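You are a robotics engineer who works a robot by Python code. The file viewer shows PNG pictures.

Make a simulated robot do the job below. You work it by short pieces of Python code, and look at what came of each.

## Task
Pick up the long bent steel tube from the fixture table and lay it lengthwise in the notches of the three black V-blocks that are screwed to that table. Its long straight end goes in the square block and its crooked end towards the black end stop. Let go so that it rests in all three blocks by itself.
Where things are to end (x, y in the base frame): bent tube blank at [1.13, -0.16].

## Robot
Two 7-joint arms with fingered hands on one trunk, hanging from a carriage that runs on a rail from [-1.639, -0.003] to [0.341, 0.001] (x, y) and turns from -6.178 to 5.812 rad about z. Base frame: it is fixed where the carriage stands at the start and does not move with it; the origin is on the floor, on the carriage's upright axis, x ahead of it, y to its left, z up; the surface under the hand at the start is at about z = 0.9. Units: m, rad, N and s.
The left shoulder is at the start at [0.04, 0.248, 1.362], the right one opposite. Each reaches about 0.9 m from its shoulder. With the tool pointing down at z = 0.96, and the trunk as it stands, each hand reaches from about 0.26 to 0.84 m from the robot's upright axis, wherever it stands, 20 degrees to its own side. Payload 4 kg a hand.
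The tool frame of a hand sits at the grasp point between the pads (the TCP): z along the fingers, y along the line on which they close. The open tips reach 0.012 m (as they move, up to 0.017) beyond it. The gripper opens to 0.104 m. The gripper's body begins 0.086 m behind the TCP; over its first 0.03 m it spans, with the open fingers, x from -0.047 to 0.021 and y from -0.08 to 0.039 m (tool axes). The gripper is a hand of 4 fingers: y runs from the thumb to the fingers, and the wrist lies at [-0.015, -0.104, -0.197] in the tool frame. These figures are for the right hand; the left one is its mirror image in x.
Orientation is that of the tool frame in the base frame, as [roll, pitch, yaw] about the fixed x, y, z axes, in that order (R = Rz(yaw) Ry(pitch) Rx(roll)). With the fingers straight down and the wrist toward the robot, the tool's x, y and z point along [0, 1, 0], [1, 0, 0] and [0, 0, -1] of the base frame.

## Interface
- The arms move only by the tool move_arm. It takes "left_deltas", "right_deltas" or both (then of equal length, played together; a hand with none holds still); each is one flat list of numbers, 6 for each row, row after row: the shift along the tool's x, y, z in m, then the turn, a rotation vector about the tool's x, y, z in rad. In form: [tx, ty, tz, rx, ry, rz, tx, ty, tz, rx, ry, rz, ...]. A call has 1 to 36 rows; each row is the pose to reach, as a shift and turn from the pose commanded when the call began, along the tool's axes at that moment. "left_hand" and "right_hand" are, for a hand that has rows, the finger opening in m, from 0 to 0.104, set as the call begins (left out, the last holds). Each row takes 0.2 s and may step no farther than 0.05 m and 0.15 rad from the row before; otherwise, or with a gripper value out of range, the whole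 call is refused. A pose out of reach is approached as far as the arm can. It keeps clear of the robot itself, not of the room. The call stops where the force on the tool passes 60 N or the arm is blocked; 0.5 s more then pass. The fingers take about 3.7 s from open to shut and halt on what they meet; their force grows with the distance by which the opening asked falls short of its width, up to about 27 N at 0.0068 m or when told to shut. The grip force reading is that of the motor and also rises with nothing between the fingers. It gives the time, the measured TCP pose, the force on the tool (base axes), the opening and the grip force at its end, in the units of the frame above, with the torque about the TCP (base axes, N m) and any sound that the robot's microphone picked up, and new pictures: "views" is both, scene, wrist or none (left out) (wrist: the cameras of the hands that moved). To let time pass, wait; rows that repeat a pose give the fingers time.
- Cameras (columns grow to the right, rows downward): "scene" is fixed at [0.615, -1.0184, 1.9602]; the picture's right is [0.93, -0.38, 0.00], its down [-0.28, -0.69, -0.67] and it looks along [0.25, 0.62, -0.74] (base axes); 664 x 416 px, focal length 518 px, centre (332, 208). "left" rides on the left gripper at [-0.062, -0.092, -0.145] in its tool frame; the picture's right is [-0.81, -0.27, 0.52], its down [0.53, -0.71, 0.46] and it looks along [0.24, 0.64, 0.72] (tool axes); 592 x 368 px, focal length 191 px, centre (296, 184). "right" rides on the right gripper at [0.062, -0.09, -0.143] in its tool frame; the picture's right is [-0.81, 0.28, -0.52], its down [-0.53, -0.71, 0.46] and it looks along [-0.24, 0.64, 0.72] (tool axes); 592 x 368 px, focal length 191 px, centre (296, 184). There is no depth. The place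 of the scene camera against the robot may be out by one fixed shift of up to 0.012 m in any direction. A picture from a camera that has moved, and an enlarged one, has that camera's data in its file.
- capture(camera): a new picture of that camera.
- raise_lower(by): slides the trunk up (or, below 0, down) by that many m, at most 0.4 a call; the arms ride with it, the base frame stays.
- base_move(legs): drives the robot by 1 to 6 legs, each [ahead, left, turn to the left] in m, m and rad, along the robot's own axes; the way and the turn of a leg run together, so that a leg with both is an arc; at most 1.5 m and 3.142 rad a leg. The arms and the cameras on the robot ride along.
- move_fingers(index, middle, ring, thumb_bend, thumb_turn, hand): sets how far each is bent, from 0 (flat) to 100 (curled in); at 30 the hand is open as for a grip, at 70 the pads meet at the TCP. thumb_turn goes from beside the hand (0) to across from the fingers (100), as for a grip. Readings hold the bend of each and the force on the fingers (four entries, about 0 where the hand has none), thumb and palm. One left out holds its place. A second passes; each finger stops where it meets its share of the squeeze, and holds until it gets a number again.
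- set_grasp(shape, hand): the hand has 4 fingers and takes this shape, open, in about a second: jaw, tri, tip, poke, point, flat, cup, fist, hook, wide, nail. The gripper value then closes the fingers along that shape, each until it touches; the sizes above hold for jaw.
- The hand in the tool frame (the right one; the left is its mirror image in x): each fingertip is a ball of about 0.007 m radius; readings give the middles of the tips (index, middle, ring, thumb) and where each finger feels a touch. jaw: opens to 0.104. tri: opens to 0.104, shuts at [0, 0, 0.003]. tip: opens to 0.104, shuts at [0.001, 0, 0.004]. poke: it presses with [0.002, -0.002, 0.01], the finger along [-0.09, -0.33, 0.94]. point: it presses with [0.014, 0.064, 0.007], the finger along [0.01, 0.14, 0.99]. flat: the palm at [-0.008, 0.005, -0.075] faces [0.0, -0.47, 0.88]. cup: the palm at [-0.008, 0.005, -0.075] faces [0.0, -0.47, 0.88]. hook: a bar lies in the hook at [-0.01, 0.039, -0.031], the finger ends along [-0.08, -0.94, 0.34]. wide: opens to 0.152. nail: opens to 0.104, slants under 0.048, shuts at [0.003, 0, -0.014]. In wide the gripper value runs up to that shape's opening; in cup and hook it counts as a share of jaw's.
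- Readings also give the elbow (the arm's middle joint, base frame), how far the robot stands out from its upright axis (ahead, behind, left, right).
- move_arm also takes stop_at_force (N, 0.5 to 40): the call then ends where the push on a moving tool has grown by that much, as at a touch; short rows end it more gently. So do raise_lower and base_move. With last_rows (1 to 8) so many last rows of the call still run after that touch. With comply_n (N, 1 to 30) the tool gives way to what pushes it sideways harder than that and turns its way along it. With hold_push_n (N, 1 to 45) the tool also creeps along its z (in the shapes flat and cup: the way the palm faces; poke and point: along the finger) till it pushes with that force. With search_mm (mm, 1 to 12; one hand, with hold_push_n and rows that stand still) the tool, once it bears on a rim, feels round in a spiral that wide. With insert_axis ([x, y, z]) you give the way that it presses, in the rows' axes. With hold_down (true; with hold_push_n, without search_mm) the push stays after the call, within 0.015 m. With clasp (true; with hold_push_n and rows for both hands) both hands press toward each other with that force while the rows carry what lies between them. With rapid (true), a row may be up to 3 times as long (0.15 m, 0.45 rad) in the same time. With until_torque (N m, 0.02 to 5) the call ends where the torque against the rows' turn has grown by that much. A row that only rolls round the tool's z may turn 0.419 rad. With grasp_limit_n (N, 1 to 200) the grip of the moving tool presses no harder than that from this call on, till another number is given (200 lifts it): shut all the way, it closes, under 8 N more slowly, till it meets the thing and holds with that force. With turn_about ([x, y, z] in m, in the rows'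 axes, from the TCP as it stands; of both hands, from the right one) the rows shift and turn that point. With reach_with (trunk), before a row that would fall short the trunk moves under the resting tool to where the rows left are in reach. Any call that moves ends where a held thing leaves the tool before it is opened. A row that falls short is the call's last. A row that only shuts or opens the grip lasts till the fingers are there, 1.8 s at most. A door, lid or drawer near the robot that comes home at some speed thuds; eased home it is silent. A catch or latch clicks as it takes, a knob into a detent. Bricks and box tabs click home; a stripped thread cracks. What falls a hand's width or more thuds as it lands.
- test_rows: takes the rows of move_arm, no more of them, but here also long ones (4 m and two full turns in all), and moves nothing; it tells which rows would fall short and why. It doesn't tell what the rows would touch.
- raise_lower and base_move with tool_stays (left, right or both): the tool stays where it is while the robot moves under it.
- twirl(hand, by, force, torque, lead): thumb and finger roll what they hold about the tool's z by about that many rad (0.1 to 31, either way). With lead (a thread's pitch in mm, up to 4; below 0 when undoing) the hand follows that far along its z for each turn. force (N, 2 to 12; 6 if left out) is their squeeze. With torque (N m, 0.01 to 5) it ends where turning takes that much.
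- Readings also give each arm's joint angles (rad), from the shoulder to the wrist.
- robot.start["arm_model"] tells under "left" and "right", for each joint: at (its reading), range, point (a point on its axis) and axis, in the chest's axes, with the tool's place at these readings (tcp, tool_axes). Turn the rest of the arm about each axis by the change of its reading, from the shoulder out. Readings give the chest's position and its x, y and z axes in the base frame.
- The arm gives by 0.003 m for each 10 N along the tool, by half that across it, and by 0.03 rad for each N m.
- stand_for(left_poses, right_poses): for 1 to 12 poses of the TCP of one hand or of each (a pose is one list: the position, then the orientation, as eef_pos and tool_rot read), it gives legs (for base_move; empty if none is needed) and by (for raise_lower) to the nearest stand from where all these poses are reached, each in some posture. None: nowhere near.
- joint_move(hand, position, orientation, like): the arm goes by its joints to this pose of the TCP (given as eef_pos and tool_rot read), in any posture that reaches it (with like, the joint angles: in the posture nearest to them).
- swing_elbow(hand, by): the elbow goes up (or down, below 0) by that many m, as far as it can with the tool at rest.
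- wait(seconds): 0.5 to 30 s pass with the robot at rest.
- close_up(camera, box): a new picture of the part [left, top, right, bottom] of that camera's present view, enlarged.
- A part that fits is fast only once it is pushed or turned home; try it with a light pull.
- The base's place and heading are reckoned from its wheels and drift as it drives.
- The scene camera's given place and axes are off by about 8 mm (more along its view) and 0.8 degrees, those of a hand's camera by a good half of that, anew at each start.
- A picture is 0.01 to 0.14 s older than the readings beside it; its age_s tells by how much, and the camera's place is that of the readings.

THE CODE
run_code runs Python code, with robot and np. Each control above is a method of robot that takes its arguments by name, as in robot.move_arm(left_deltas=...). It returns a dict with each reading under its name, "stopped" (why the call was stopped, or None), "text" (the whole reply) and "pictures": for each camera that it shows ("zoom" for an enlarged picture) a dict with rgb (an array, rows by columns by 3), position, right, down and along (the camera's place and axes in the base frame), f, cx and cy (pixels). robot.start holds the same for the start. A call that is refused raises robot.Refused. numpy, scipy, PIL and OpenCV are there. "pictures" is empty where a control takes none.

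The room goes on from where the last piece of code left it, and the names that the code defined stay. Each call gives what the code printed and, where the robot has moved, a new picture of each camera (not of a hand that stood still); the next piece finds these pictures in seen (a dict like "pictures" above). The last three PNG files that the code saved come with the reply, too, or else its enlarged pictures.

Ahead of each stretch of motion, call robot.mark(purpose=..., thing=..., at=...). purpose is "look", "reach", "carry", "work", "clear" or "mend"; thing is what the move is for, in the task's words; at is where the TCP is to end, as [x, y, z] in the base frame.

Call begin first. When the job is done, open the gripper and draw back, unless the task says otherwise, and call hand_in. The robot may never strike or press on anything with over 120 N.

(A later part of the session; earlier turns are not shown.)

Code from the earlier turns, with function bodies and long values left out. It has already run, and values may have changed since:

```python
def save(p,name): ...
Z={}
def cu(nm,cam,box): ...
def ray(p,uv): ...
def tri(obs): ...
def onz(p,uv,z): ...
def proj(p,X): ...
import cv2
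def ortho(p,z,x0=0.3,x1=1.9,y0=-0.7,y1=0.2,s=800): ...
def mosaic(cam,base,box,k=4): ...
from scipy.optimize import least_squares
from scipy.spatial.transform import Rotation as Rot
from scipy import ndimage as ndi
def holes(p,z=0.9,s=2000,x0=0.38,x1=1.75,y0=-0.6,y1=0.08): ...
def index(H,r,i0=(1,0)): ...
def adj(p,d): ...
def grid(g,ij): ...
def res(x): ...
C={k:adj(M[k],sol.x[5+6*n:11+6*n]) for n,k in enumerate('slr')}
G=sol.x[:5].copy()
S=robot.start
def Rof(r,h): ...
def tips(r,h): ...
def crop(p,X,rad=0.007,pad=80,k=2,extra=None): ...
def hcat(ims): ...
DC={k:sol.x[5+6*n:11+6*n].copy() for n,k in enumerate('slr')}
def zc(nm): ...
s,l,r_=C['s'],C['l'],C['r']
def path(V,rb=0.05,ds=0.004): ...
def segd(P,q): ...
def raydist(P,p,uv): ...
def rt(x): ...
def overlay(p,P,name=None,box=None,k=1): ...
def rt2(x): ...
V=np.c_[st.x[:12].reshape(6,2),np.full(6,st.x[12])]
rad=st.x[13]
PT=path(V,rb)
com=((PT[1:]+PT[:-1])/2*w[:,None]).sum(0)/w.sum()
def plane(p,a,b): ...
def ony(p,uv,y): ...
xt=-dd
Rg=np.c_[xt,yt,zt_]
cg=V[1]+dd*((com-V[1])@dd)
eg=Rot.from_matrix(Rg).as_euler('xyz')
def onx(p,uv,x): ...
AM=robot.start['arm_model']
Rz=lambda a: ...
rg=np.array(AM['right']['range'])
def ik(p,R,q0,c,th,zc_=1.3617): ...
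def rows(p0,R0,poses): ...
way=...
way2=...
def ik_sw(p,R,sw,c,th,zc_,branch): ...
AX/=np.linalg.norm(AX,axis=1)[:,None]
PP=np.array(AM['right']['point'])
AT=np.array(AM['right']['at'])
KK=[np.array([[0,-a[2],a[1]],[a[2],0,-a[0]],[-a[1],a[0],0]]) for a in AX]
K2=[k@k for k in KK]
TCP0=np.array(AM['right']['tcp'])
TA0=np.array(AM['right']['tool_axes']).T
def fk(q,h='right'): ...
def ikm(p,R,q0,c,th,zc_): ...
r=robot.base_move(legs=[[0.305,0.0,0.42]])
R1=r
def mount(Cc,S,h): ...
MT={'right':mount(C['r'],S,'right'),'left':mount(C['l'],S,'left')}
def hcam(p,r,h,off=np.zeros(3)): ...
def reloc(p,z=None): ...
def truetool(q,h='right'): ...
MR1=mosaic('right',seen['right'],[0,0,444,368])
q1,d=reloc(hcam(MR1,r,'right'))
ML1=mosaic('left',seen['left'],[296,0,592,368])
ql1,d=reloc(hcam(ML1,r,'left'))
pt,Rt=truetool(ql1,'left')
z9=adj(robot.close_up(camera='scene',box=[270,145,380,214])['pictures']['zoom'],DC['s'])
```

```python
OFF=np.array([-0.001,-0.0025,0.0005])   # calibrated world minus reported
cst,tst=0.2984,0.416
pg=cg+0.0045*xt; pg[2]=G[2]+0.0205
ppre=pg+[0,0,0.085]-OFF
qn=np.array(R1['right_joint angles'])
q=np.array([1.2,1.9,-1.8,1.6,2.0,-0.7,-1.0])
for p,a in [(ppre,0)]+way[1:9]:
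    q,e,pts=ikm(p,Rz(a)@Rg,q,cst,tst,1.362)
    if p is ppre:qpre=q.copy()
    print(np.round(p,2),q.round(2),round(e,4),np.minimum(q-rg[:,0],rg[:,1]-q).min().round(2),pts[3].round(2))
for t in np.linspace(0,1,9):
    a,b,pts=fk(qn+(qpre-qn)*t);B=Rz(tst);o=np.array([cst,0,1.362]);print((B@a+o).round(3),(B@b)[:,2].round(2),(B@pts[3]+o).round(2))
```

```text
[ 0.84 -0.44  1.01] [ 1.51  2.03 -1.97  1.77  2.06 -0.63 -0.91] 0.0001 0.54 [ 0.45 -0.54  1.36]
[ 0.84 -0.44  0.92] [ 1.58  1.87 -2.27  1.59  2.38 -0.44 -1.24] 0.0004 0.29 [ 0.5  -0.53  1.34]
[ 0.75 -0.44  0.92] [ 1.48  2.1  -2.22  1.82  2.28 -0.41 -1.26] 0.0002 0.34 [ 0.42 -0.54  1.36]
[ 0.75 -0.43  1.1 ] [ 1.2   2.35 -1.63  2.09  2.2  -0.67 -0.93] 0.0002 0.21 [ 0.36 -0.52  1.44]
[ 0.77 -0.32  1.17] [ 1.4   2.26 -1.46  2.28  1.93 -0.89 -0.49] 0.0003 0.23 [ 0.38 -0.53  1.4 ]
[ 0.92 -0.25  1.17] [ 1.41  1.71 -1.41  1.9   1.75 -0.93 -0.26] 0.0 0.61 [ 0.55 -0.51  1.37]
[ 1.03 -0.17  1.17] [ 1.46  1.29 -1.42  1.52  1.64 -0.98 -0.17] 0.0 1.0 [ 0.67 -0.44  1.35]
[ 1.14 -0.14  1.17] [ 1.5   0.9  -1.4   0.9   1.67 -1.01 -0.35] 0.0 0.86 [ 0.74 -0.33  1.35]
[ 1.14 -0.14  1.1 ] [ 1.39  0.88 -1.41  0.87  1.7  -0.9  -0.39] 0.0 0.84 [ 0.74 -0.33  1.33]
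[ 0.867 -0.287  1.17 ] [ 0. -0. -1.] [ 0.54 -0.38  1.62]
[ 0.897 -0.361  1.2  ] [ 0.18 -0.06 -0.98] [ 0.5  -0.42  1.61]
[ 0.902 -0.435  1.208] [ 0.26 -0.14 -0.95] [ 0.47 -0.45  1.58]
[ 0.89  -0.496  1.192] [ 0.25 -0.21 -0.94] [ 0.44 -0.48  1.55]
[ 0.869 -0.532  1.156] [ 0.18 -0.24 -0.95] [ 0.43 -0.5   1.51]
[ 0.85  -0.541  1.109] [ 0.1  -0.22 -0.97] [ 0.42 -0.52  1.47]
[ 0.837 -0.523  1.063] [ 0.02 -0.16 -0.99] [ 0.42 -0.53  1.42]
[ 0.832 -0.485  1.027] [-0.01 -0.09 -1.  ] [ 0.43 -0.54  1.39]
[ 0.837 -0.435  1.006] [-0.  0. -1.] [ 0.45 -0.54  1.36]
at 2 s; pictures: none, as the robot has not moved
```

```python
robot.mark(purpose='reach',thing='long bent steel tube',at=[float(v) for v in pg-OFF])
r=robot.joint_move(hand='right',position=[float(v) for v in ppre],orientation=[float(v) for v in eg],like=[float(v) for v in qpre])
print(r['text']);R2=r
pc=ppre.copy();Rc=Rg.copy()
t=robot.test_rows(right_deltas=rows(pc,Rc,[(np.array(p),Rz(a)@Rg) for p,a in way[1:]]));print(t['text'])
t=robot.test_rows(right_deltas=rows(pc,Rc,[(np.array(p),Rz(a)@Rg) for p,a in way2[1:]]));print(t['text'])
pic=robot.capture(camera='right')['pictures']['right']
MR2=mosaic('right',pic,[0,0,444,368],k=2);q2,d=reloc(hcam(MR2,r,'right'))
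overlay(q2,PT,'a.png',k=1.5)
```

```text
time_s: 6.6
left_eef_pos: [0.7387, 0.1285, 1.1764]
left_tool_rot: [-3.141, 0.0, 1.987]
left_force: [-0.4, 0.2, -0.1]
left_wrist_torque: [-0.02, 0.04, 0.0]
left_gripper_width: 0.1038
left_grip_force: 0.0
left_shape: jaw
left_bend: [30.0, 30.0, 30.0, 30.0, 97.0]
left_finger forces: [0.0, 0.0, 0.0, 0.1, 0.0, 0.0]
left_fingertips: [[-0.0058, 0.0584, 0.0036], [0.0108, 0.059, 0.0042], [0.0274, 0.0595, 0.0003], [-0.0005, -0.0591, 0.0022]]
left_joint angles: [0.986, 0.108, -1.058, 1.958, 0.386, -2.009, 1.196]
left_elbow: [0.49, 0.3664, 1.1958]
right_eef_pos: [0.8371, -0.4348, 1.0051]
right_tool_rot: [-3.139, 0.005, 2.272]
right_force: [-0.3, 0.0, -0.1]
right_wrist_torque: [0.01, -0.02, -0.01]
right_gripper_width: 0.1038
right_grip_force: 0.1
right_shape: jaw
right_bend: [30.0, 30.0, 30.0, 30.0, 97.0]
right_finger forces: [0.0, 0.0, 0.1, 0.0, 0.1, 0.1]
right_fingertips: [[0.0054, 0.0576, 0.0027], [-0.0105, 0.0589, 0.0038], [-0.0284, 0.0588, 0.0011], [-0.0004, -0.0587, 0.0015]]
right_joint angles: [1.475, 2.025, -1.946, 1.773, 2.073, -0.607, -0.915]
right_elbow: [0.4502, -0.5363, 1.361]
trunk travel left (down, up): [-0.484, 0.279]
robot x, y, heading: [0.3036, -0.0, 0.416]
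stands out: [0.531, 0.152, 0.332, 0.718]
chest position: [0.2987, 0.001, 1.3621]
chest axes: [[0.9145, 0.4047, -0.0001], [-0.4047, 0.9145, 0.0001], [0.0001, 0.0, 1.0]]
every row is in reach
right fingertips at the last pose, as now bent (base frame): [[1.16, -0.118, 1.197], [1.172, -0.13, 1.196], [1.183, -0.143, 1.2], [1.075, -0.198, 1.198]]
every row is in reach
right fingertips at the last pose, as now bent (base frame): [[1.16, -0.118, 1.217], [1.172, -0.13, 1.216], [1.183, -0.143, 1.22], [1.075, -0.198, 1.218]]
holes 84 rms 0.43 d [-0.0015 -0.0036  0.0027  0.0004  0.0012 -0.0006]
at 7 s; pictures: scene, right, a.png
```

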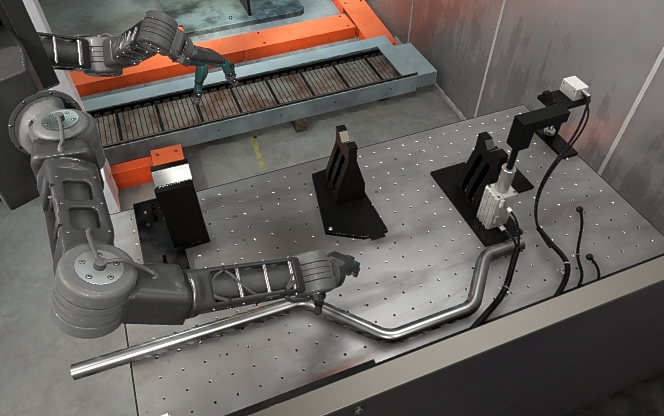

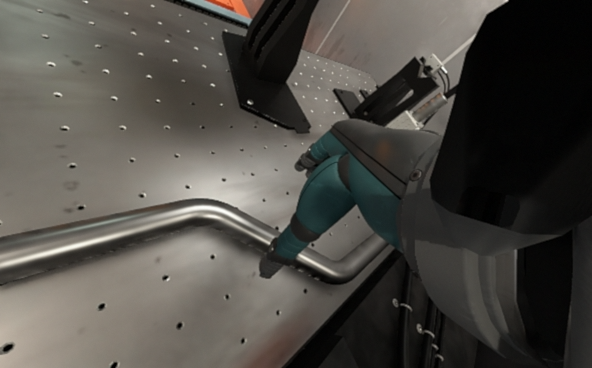

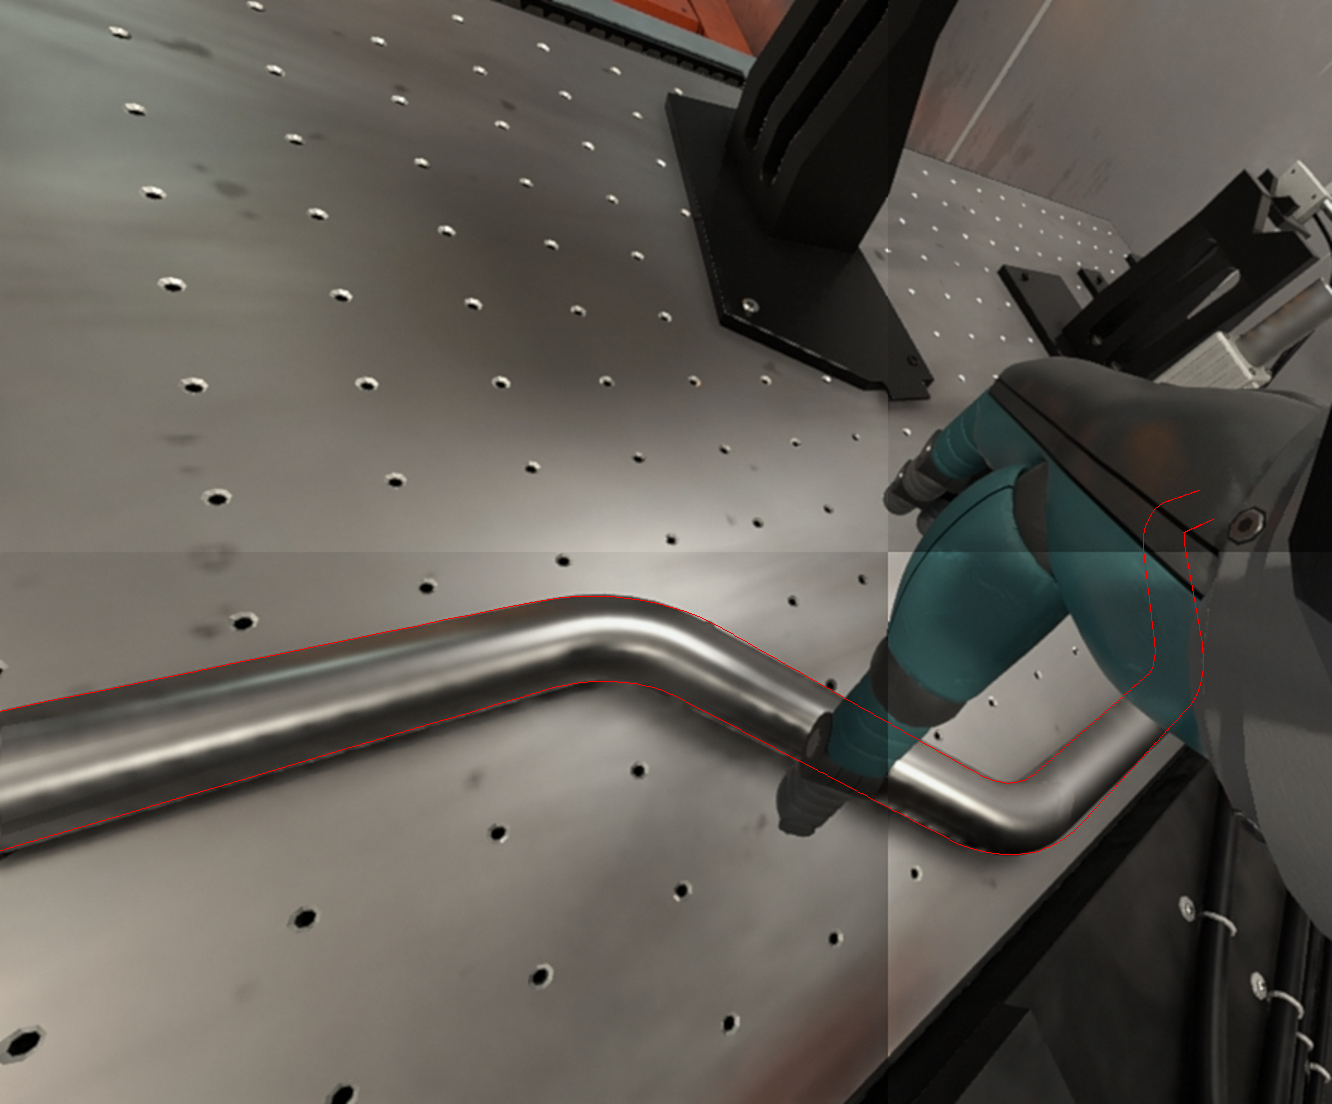

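```python
OFF=np.array([-0.001,-0.003,0.002])
from scipy.spatial.transform import Slerp
def brief(r):
    print('t',r['time_s'],'stopped',r['stopped'])
    for k in r:
        if k.startswith('right_') or 'sound' in k or 'mean' in k: print(' ',k,r[k])
def go(poses,**kw):
    global pc,Rc,r
    r=robot.move_arm(right_deltas=rows(pc,Rc,poses),**kw)
    if r['stopped'] is None: pc,Rc=np.array(poses[-1][0],float),poses[-1][1]
    else: pc,Rc=np.array(r['right_eef_pos']),Rof(r,'right');print(r['text'])
    brief(r);return r
def line(p1,R1_,n,p0=None,R0=None):
    p0=pc if p0 is None else p0;R0=Rc if R0 is None else R0
    u=np.linspace(0,1,n+1)[1:];u=0.5-0.5*np.cos(np.pi*u);w=Rot.from_matrix(R1_@R0.T).as_rotvec()
    return [(p0+(np.asarray(p1)-p0)*a,Rot.from_rotvec(w*a).as_matrix()@R0) for a in u]
pgr=pg-OFF;pgr[2]=0.9195
go(line(pgr,Rg,7),right_hand=0.06)
```

```text
t 9.1 stopped None
  right_eef_pos [0.8367, -0.4369, 0.92]
  right_tool_rot [-3.139, 0.005, 2.272]
  right_force [0.1, 0.0, -1.2]
  right_wrist_torque [0.01, 0.05, 0.0]
  right_gripper_width 0.0602
  right_grip_force 0.1
  right_shape jaw
  right_bend [47.0, 47.0, 47.0, 47.0, 100.0]
  right_finger forces [0.0, 0.0, 0.0, 0.0, 0.0, 0.0]
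  right_fingertips [[0.0055, 0.0377, 0.0038], [-0.0111, 0.0375, 0.0044], [-0.0275, 0.0389, 0.0013], [0.0005, -0.0382, 0.0029]]
  right_joint angles [1.63, 1.895, -2.299, 1.621, 2.283, -0.442, -1.166]
  right_elbow [0.4905, -0.5291, 1.338]
at 9 s; pictures: scene, right
```

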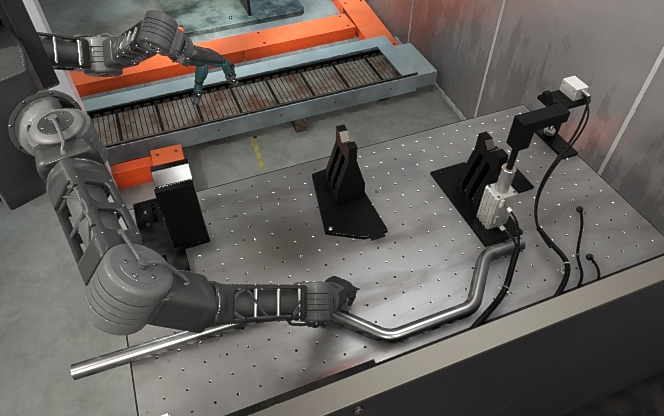

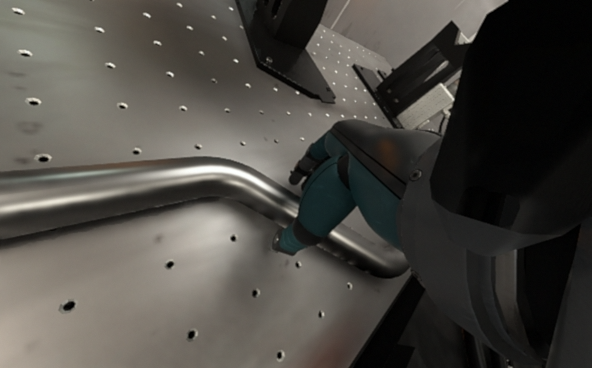

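```python
go([(pc+[0,0,-dz],Rc) for dz in(0.003,0.005,0.0065)],right_hand=0.048,stop_at_force=4)
print(tips(r,'right'))
cu('r6','right',[220,150,380,270])
```

```text
t 10.2 stopped None
  right_eef_pos [0.8365, -0.4342, 0.9129]
  right_tool_rot [-3.139, 0.005, 2.269]
  right_force [0.7, -1.0, 0.4]
  right_wrist_torque [0.0, -0.01, 0.01]
  right_gripper_width 0.0478
  right_grip_force 0.1
  right_shape jaw
  right_bend [52.0, 52.0, 51.0, 51.0, 100.0]
  right_finger forces [0.1, 0.0, 0.1, 0.0, 0.1, 0.0]
  right_fingertips [[0.0065, 0.0309, 0.004], [-0.0109, 0.0315, 0.0045], [-0.0266, 0.0325, 0.0005], [-0.0005, -0.0331, 0.003]]
  right_joint angles [1.653, 1.88, -2.335, 1.607, 2.307, -0.428, -1.187]
  right_elbow [0.4979, -0.5318, 1.3326]
[[ 0.856  -0.4094  0.9088]
 [ 0.8676 -0.4223  0.9084]
 [ 0.8785 -0.4337  0.9124]
 [ 0.8115 -0.4559  0.91  ]]
r6 {'f': 586.7, 'cx': 283.7, 'cy': 104.3} (368, 592, 3)
at 10 s; pictures: scene, right, r6.png
```

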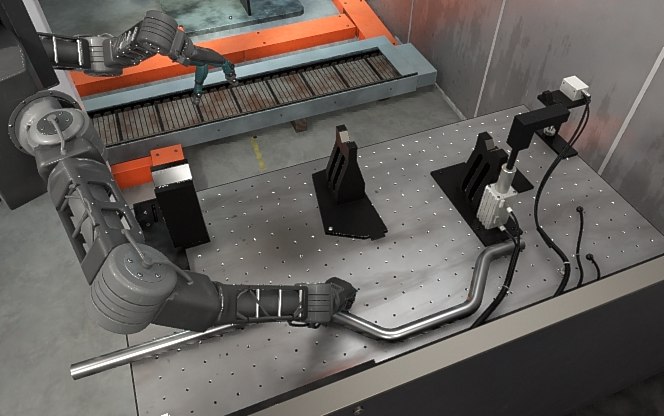

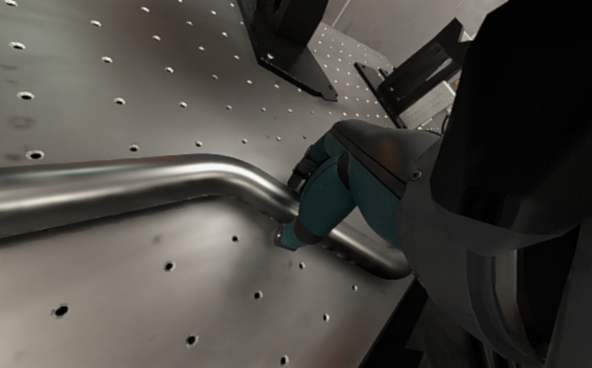

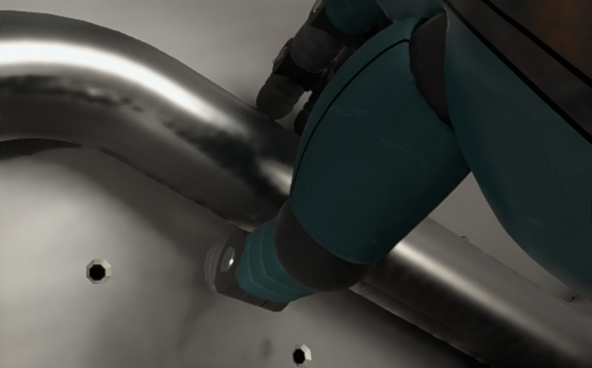

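```python
go([(pc,Rc)]*3,right_hand=0.0)
print(r['text'])
R3=r
cu('r6','right',[220,150,380,270])
```

```text
t 12.4 stopped None
  left_mean force [0.06, -0.03, -0.07]
  right_eef_pos [0.8376, -0.4343, 0.9116]
  right_tool_rot [-3.14, 0.001, 2.281]
  right_force [0.1, 1.2, -1.1]
  right_mean force [0.56, 0.56, 0.05]
  right_wrist_torque [0.09, 0.03, 0.17]
  right_gripper_width 0.0202
  right_grip_force 27.3
  right_shape jaw
  right_bend [65.0, 65.0, 63.0, 57.0, 100.0]
  right_finger forces [19.2, 8.9, 3.5, 0.0, 23.9, 0.1]
  right_fingertips [[0.0039, 0.0147, 0.0039], [-0.0106, 0.0136, 0.004], [-0.0267, 0.0167, -0.0005], [-0.0008, -0.0254, 0.0033]]
  right_touch [[0.0045, 0.0117, 0.0044], [-0.0104, 0.0106, 0.003], [-0.0263, 0.0115, -0.0005], [-0.0013, -0.0207, -0.0001]]
  right_joint angles [1.667, 1.878, -2.347, 1.6, 2.318, -0.44, -1.204]
  right_elbow [0.4951, -0.5287, 1.333]
time_s: 12.4
left_eef_pos: [0.7406, 0.1295, 1.1767]
left_tool_rot: [-3.141, 0.0, 1.987]
left_force: [-0.7, 0.0, 0.1]
left_mean force: [0.06, -0.03, -0.07]
left_wrist_torque: [-0.02, 0.0, 0.0]
left_gripper_width: 0.1038
left_grip_force: 0.1
left_shape: jaw
left_bend: [30.0, 30.0, 30.0, 30.0, 97.0]
left_finger forces: [0.0, 0.0, 0.0, 0.0, 0.1, 0.0]
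left_fingertips: [[-0.0058, 0.0584, 0.0036], [0.0108, 0.059, 0.0042], [0.0274, 0.0595, 0.0003], [-0.0005, -0.0591, 0.0022]]
left_joint angles: [0.986, 0.108, -1.058, 1.958, 0.386, -2.009, 1.196]
left_elbow: [0.49, 0.3664, 1.1958]
right_eef_pos: [0.8376, -0.4343, 0.9116]
right_tool_rot: [-3.14, 0.001, 2.281]
right_force: [0.1, 1.2, -1.1]
right_mean force: [0.56, 0.56, 0.05]
right_wrist_torque: [0.09, 0.03, 0.17]
right_gripper_width: 0.0202
right_grip_force: 27.3
right_shape: jaw
right_bend: [65.0, 65.0, 63.0, 57.0, 100.0]
right_finger forces: [19.2, 8.9, 3.5, 0.0, 23.9, 0.1]
right_fingertips: [[0.0039, 0.0147, 0.0039], [-0.0106, 0.0136, 0.004], [-0.0267, 0.0167, -0.0005], [-0.0008, -0.0254, 0.0033]]
right_touch: [[0.0045, 0.0117, 0.0044], [-0.0104, 0.0106, 0.003], [-0.0263, 0.0115, -0.0005], [-0.0013, -0.0207, -0.0001]]
right_joint angles: [1.667, 1.878, -2.347, 1.6, 2.318, -0.44, -1.204]
right_elbow: [0.4951, -0.5287, 1.333]
right joints allow a turn about the tool's z of: [0.175, -2.443]
trunk travel left (down, up): [-0.484, 0.279]
robot x, y, heading: [0.3036, -0.0, 0.416]
stands out: [0.532, 0.113, 0.332, 0.718]
chest position: [0.2987, 0.0014, 1.3621]
chest axes: [[0.9145, 0.4047, 0.0], [-0.4047, 0.9145, 0.0005], [0.0002, -0.0004, 1.0]]
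r6 {'f': 586.7, 'cx': 283.7, 'cy': 104.3} (368, 592, 3)
at 12 s; pictures: scene, right, r6.png
```

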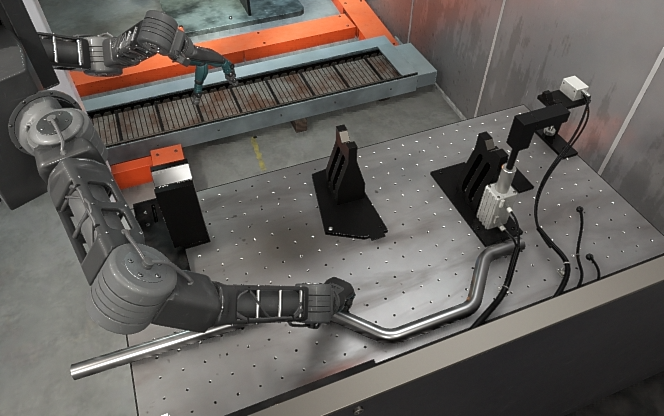

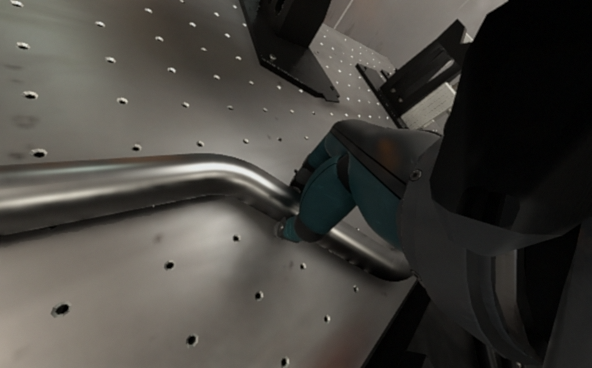

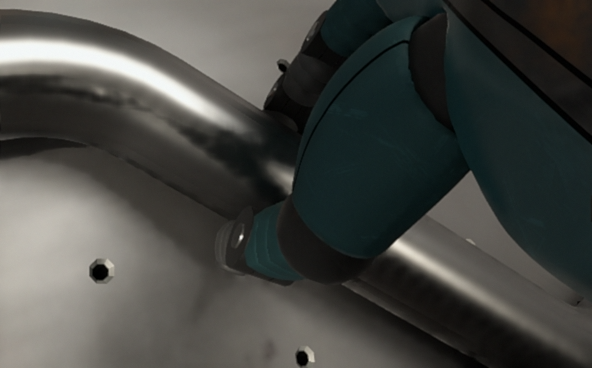

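```python
robot.mark(purpose='carry',thing='long bent steel tube',at=[float(v) for v in pc+[0.302,0.2985,0.19]])
pgrasp=pc.copy()
go([(pc+[0,0,dz],Rc) for dz in(0.003,0.006,0.009,0.010)])
cu('a','scene',[50,300,200,394]);cu('b','scene',[440,215,560,290]);cu('r6','right',[220,150,380,270])
overlay(adj(Z['a'],DC['s']),PT,'a.png');overlay(adj(Z['b'],DC['s']),PT,'b.png')
```

```text
t 14.3 stopped None
  right_eef_pos [0.8367, -0.4352, 0.9239]
  right_tool_rot [-3.14, -0.001, 2.279]
  right_force [-0.3, -0.5, -13.5]
  right_wrist_torque [0.05, 0.04, 0.08]
  right_gripper_width 0.0183
  right_grip_force 27.0
  right_shape jaw
  right_bend [65.0, 64.0, 64.0, 55.0, 100.0]
  right_finger forces [14.8, 7.9, 3.2, 0.0, 23.8, 0.0]
  right_fingertips [[0.0031, 0.0131, 0.0042], [-0.0106, 0.0136, 0.004], [-0.0267, 0.0167, -0.0005], [-0.0002, -0.0256, 0.0034]]
  right_touch [[0.0034, 0.0103, 0.0023], [-0.011, 0.0104, 0.0018], [-0.027, 0.011, -0.0012], [-0.0006, -0.021, 0.0012]]
  right_joint angles [1.627, 1.899, -2.281, 1.62, 2.278, -0.461, -1.164]
  right_elbow [0.4901, -0.5269, 1.3366]
a {'f': 2292.1, 'cx': 1248.1, 'cy': -407.1} (416, 664, 3)
b {'f': 2865.9, 'cx': -597.6, 'cy': -38.2} (416, 664, 3)
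r6 {'f': 586.7, 'cx': 283.7, 'cy': 104.3} (368, 592, 3)
at 14 s; pictures: scene, right, r6.png, a.png, b.png
```

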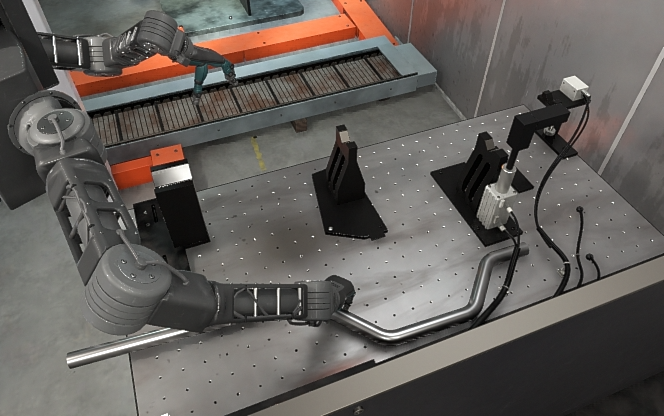

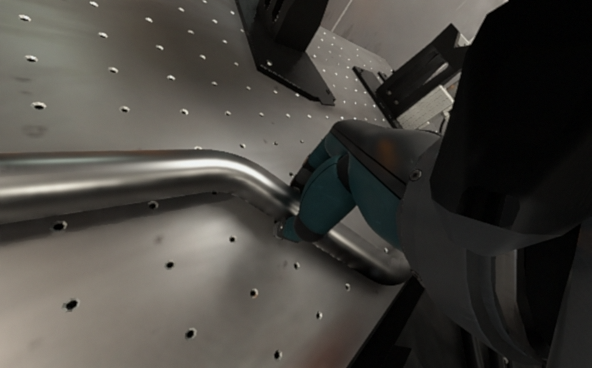

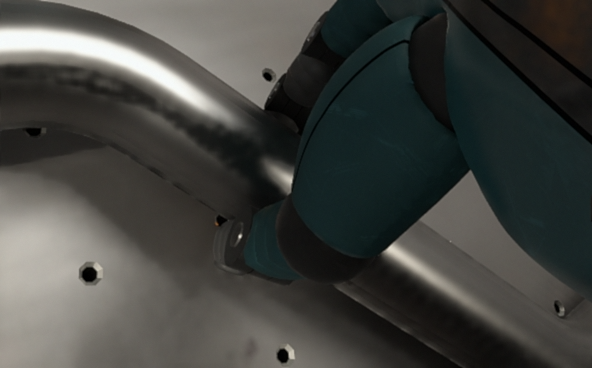

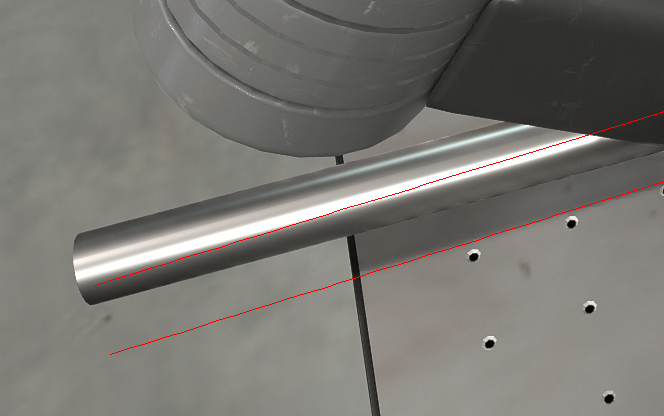

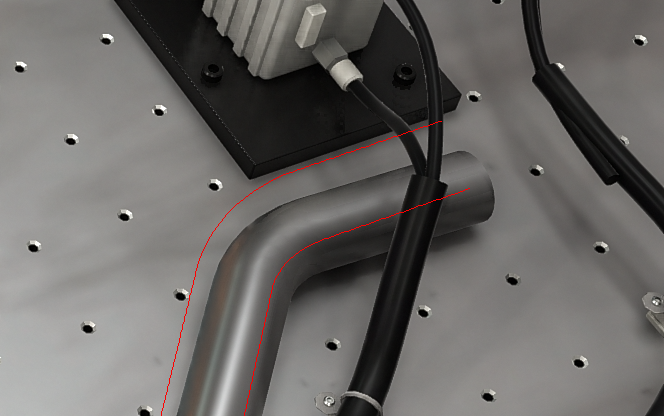

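```python
def tubeP(x,P=None):
    P=PT if P is None else P
    return (P-com)@Rot.from_rotvec(x[3:]).as_matrix().T+com+x[:3]
def fitman(E,ends,x0):
    def f(x):
        P=tubeP(x);o=[raydist(P,p,uv)-rad for p,uv in E]
        for p,uv,i in ends:
            a,d=ray(p,uv);v=P[i]-a;o+=list(0.5*(v-d*(v@d)))
        return np.r_[o,0.002*(x-x0)]
    so=least_squares(f,x0,loss='soft_l1',f_scale=0.001);print('man',so.x,np.abs(so.fun).max().round(4));return so.x
sarc=np.r_[0,np.cumsum(np.linalg.norm(np.diff(PT,axis=0),axis=1))]
PU=np.c_[[np.interp(np.linspace(0,sarc[-1],240),sarc,PT[:,i]) for i in range(3)]].T
def fitauto(cams,x0,win=(0.004,0.002,0.0012)):
    x=np.array(x0,float);gs=[cv2.GaussianBlur(np.log(np.asarray(p['rgb']).astype(np.float32).mean(2)+12),(0,0),0.8) for p in cams]
    for wn in win:
        P=tubeP(x,PU);T=np.gradient(P,axis=0);obs=[]
        for p,g in zip(cams,gs):
            n=np.cross(T,P-p['position']);n/=np.linalg.norm(n,axis=1)[:,None];o=np.linspace(-wn,wn,33);D=np.linalg.norm(np.cross(T/np.linalg.norm(T,axis=1)[:,None],P-p['position']),axis=1);re=rad/np.sqrt(1-np.minimum(.5,(rad/D)**2))
            for sg in(1,-1):
                X=P[:,None]+sg*n[:,None]*(re[:,None]+o)[...,None];uv=proj(p,X)
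                ok=((X-p['position'])@p['along']>0.04).all(1)&(uv>2).all((1,2))&(uv[...,0]<g.shape[1]-2).all(1)&(uv[...,1]<g.shape[0]-2).all(1)
                v=ndi.map_coordinates(g,[uv[...,1]-.5,uv[...,0]-.5],order=1,mode='nearest');gr=np.abs(ndi.uniform_filter1d(np.gradient(v,axis=1),3,axis=0));j=gr.argmax(1)
                for i in np.where(ok&(j>1)&(j<31)&(np.ptp(v,axis=1)>0.12))[0]:
                    d=X[i,j[i]]-p['position'];obs.append(np.r_[i,sg,p['position'],d/np.linalg.norm(d)])
        O=np.array(obs);I=O[:,0].astype(int)
        def f(y):
            P=tubeP(y,PU);T=np.gradient(P,axis=0)[I];n=np.cross(T,O[:,5:]);n/=np.linalg.norm(n,axis=1)[:,None]
            return np.r_[((O[:,2:5]-P[I])*n).sum(1)*O[:,1]-rad,0.01*(y-x0)]
        so=least_squares(f,x,loss='cauchy',f_scale=0.0004);x=so.x
    print('auto',x,len(O),np.median(np.abs(so.fun)).round(5));return x
za,zb=adj(Z['a'],DC['s']),adj(Z['b'],DC['s'])
Mr=mosaic('right',seen['right'],[0,0,444,368],k=2);qr,d=reloc(hcam(Mr,r,'right'))
E=[(za,u) for u in[(78,234),(92,305),(338,168),(349,236),(600,167)]]+[(zb,u) for u in[(400,167),(380,252),(300,197),(200,325),(268,365)]]+[(qr,np.array(u)*2) for u in[(0,154),(0,224),(100,152),(100,208),(200,150),(210,192),(390,284)]]
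x=fitman(E,[(za,(85,269),0),(zb,(475,186),-1)],np.zeros(6));x=fitauto([za,zb,qr],x)
print(tubeP(x,V))
def inhand(x,q):
    pt,Rt=truetool(q);return Rt.T@(com+x[:3]-pt),Rt.T@Rot.from_rotvec(x[3:]).as_matrix()
IH=inhand(x,qr);print('com in tool',IH[0],Rot.from_matrix(IH[1]@Rg).as_rotvec())
hcat([overlay(za,tubeP(x)),overlay(zb,tubeP(x))]).save('a.png');overlay(qr,tubeP(x),'b.png')
```

```text
holes 56 rms 0.55 d [-0.0019 -0.0041  0.0009  0.0003  0.0012 -0.0014]
man [-0.0019 -0.0013  0.0122 -0.0425  0.0252 -0.0286] 0.0012
auto [-0.0016 -0.0037  0.0125  0.0321  0.026  -0.0268] 261 0.00029
[[ 0.2836 -0.3621  0.9481]
 [ 0.7931 -0.3897  0.9342]
 [ 0.9261 -0.5548  0.9254]
 [ 1.1417 -0.5535  0.9199]
 [ 1.2482 -0.4437  0.9208]
 [ 1.3598 -0.4466  0.9178]]
com in tool [-0.0062 -0.0035 -0.0066] [-0.0034  0.0394  0.0289]
at 14 s; pictures: a.png, b.png
```

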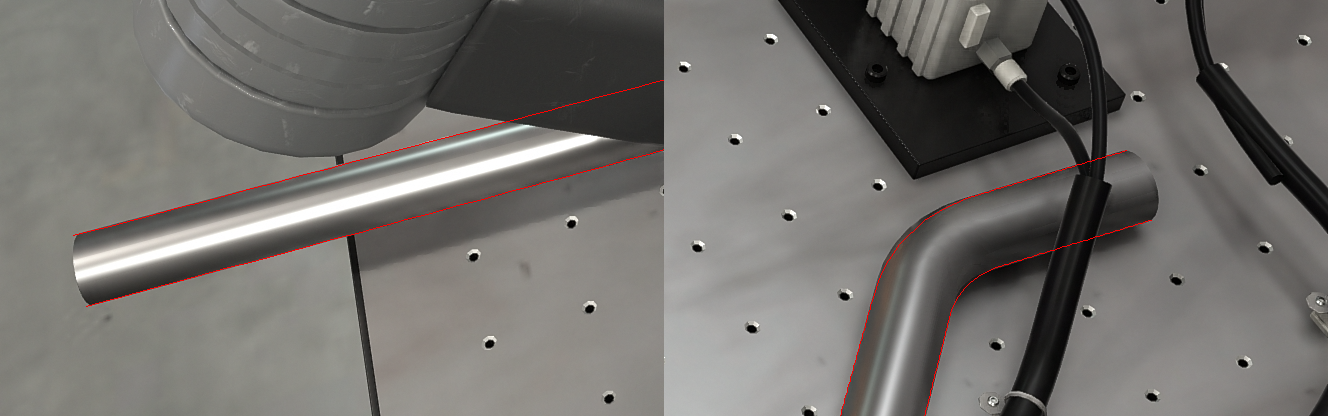

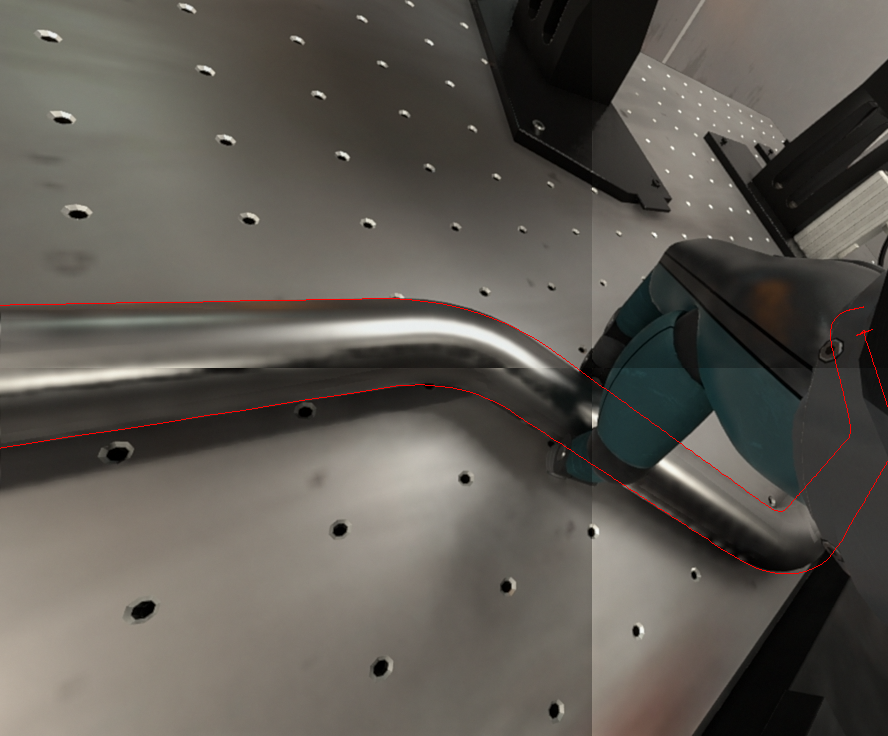

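```python
go(line(pc+[-0.092,0.003,0.010],Rc,11))
def predict(q):
    pt,Rt=truetool(q);return np.r_[pt+Rt@IH[0]-com,Rot.from_matrix(Rt@IH[1]).as_rotvec()]
def szoom(X,w=130):
    u=proj(s,X)/4;h=w*416/664;a=np.clip(u[0]-w/2,0,664-w);b=np.clip(u[1]-h/2,0,416-h)
    return adj(robot.close_up(camera='scene',box=[int(a),int(b),int(a+w),int(b+h)])['pictures']['zoom'],DC['s'])
def look():
    global za,zb,qr,xp,Mr
    Mr=mosaic('right',robot.capture(camera='right')['pictures']['right'],[0,0,444,368],k=4);qr,d=reloc(hcam(Mr,r,'right',OFF))
    xp=predict(qr);W=tubeP(xp,V);print('pred',xp)
    za=szoom(W[0]+[0.09,0,0],150);zb=szoom((W[3]+W[5])/2,150)
    hcat([overlay(za,tubeP(xp)),overlay(zb,tubeP(xp))]).save('a.png');overlay(qr,tubeP(xp),'b.png',k=0.5)
look()
```

```text
t 17.0 stopped None
  right_eef_pos [0.7457, -0.4326, 0.9338]
  right_tool_rot [-3.141, 0.0, 2.277]
  right_force [-0.5, -0.5, -13.0]
  right_wrist_torque [0.13, -0.01, 0.02]
  right_gripper_width 0.0183
  right_grip_force 26.3
  right_shape jaw
  right_bend [65.0, 64.0, 64.0, 55.0, 100.0]
  right_finger forces [14.7, 8.0, 3.6, 0.1, 25.5, 0.0]
  right_fingertips [[0.0031, 0.0131, 0.0042], [-0.0106, 0.0136, 0.004], [-0.0282, 0.0151, 0.0004], [0.0008, -0.0252, 0.0028]]
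  right_touch [[0.0024, 0.0103, 0.002], [-0.0112, 0.0113, 0.0035], [-0.0276, 0.0114, -0.0014], [-0.0004, -0.0207, -0.0001]]
  right_joint angles [1.492, 2.155, -2.204, 1.878, 2.159, -0.429, -1.161]
  right_elbow [0.4067, -0.5337, 1.3558]
holes 86 rms 0.69 d [-0.0001 -0.     -0.0011  0.0025  0.0006 -0.0016]
pred [-0.0918  0.0002  0.0226  0.0343  0.024  -0.0289]
at 17 s; pictures: scene, right, a.png, b.png
```

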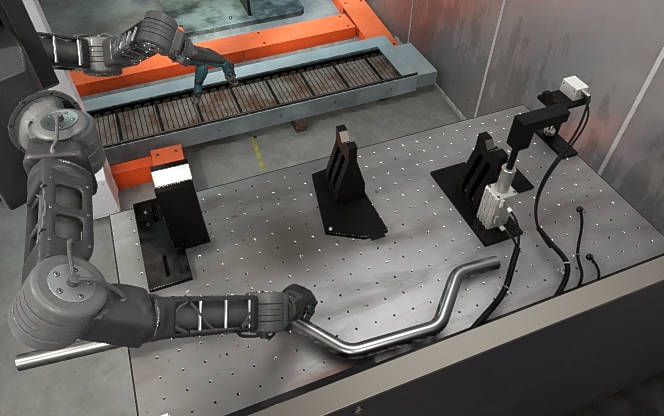

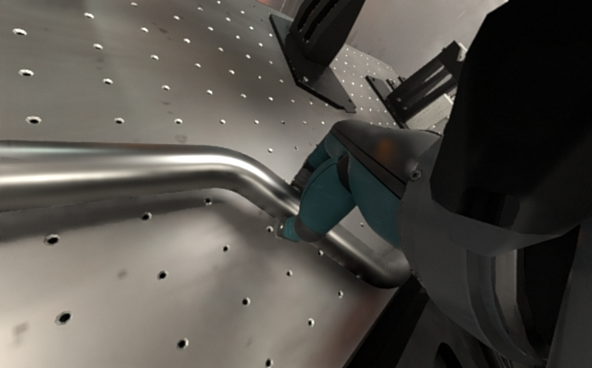

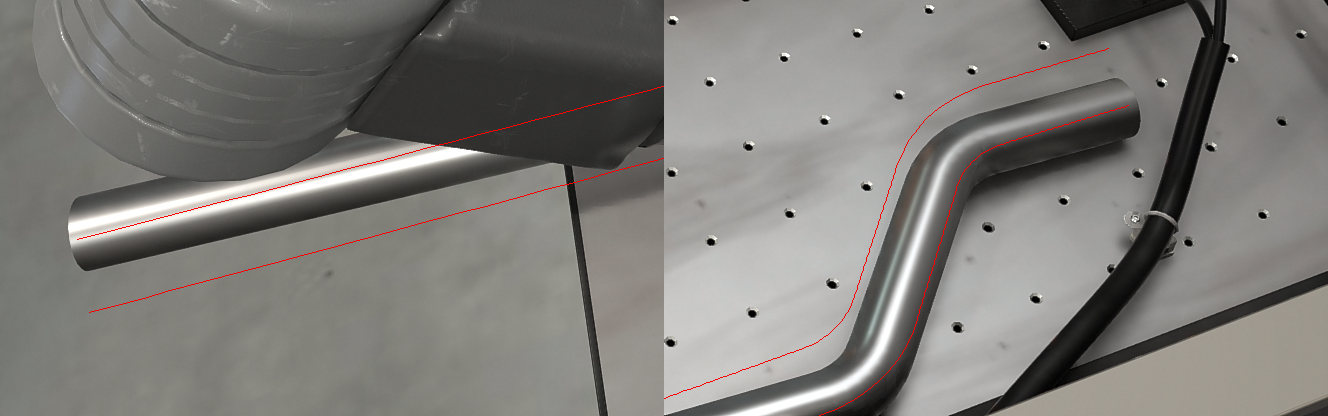

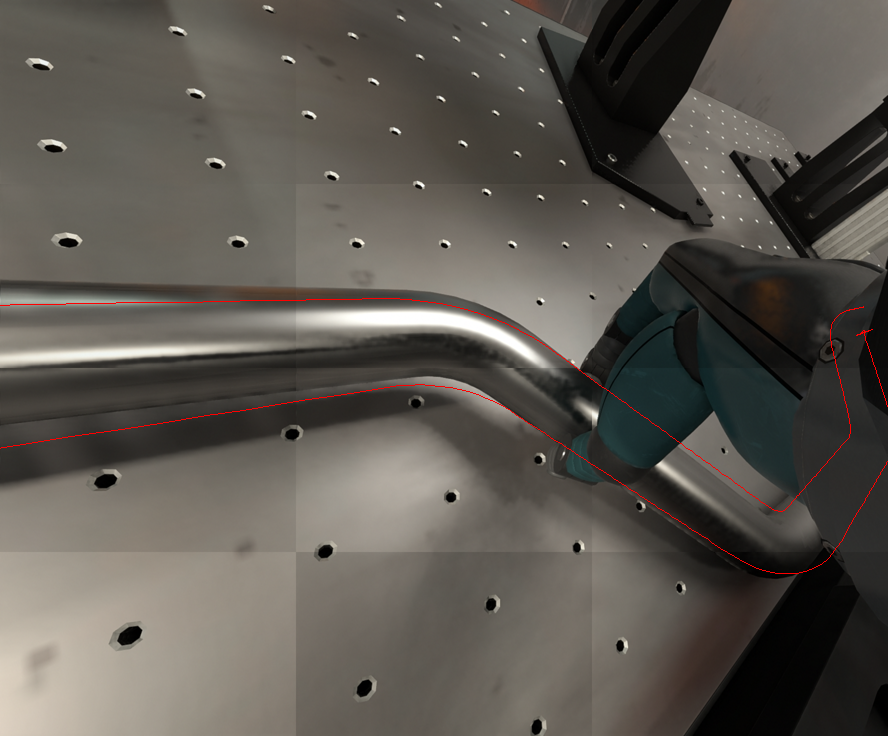

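```python
E=[(za,u) for u in[(76,198),(88,271),(300,215),(480,167),(140,181)]]+[(zb,(u[0]-664,u[1])) for u in[(1050,97),(1050,161),(880,240),(940,260),(760,387)]]+[(qr,np.array(u)*2) for u in[(0,281),(0,424),(400,290),(300,390),(430,376),(770,577)]]
x=fitman(E,[(za,(81,234),0),(zb,(1125-664,108),-1)],xp);x=fitauto([za,zb,qr],x,(0.003,0.002,0.0012))
print(tubeP(x,V))
IH=inhand(x,qr);print('com in tool',IH[0],Rot.from_matrix(IH[1]@Rg).as_rotvec())
zm=szoom(tubeP(x,V)[2:4].mean(0),200)
hcat([overlay(za,tubeP(x)),overlay(zb,tubeP(x))]).save('a.png');overlay(qr,tubeP(x),'b.png',(0,400,1776,1300));overlay(zm,tubeP(x),'c.png',k=2)
```

```text
man [-0.0921  0.0027  0.0169  0.0983  0.0426 -0.0563] 0.0046
auto [-0.0887  0.0001  0.0201  0.0958  0.0541 -0.0484] 274 0.0003
[[ 0.1992 -0.3479  0.9766]
 [ 0.7074 -0.3853  0.9466]
 [ 0.8362 -0.5523  0.9236]
 [ 1.0517 -0.5551  0.9121]
 [ 1.1606 -0.4478  0.9169]
 [ 1.272  -0.453   0.9106]]
com in tool [-0.0082 -0.0012 -0.0042] [-0.0203  0.1057  0.0484]
at 17 s; pictures: a.png, b.png, c.png
```

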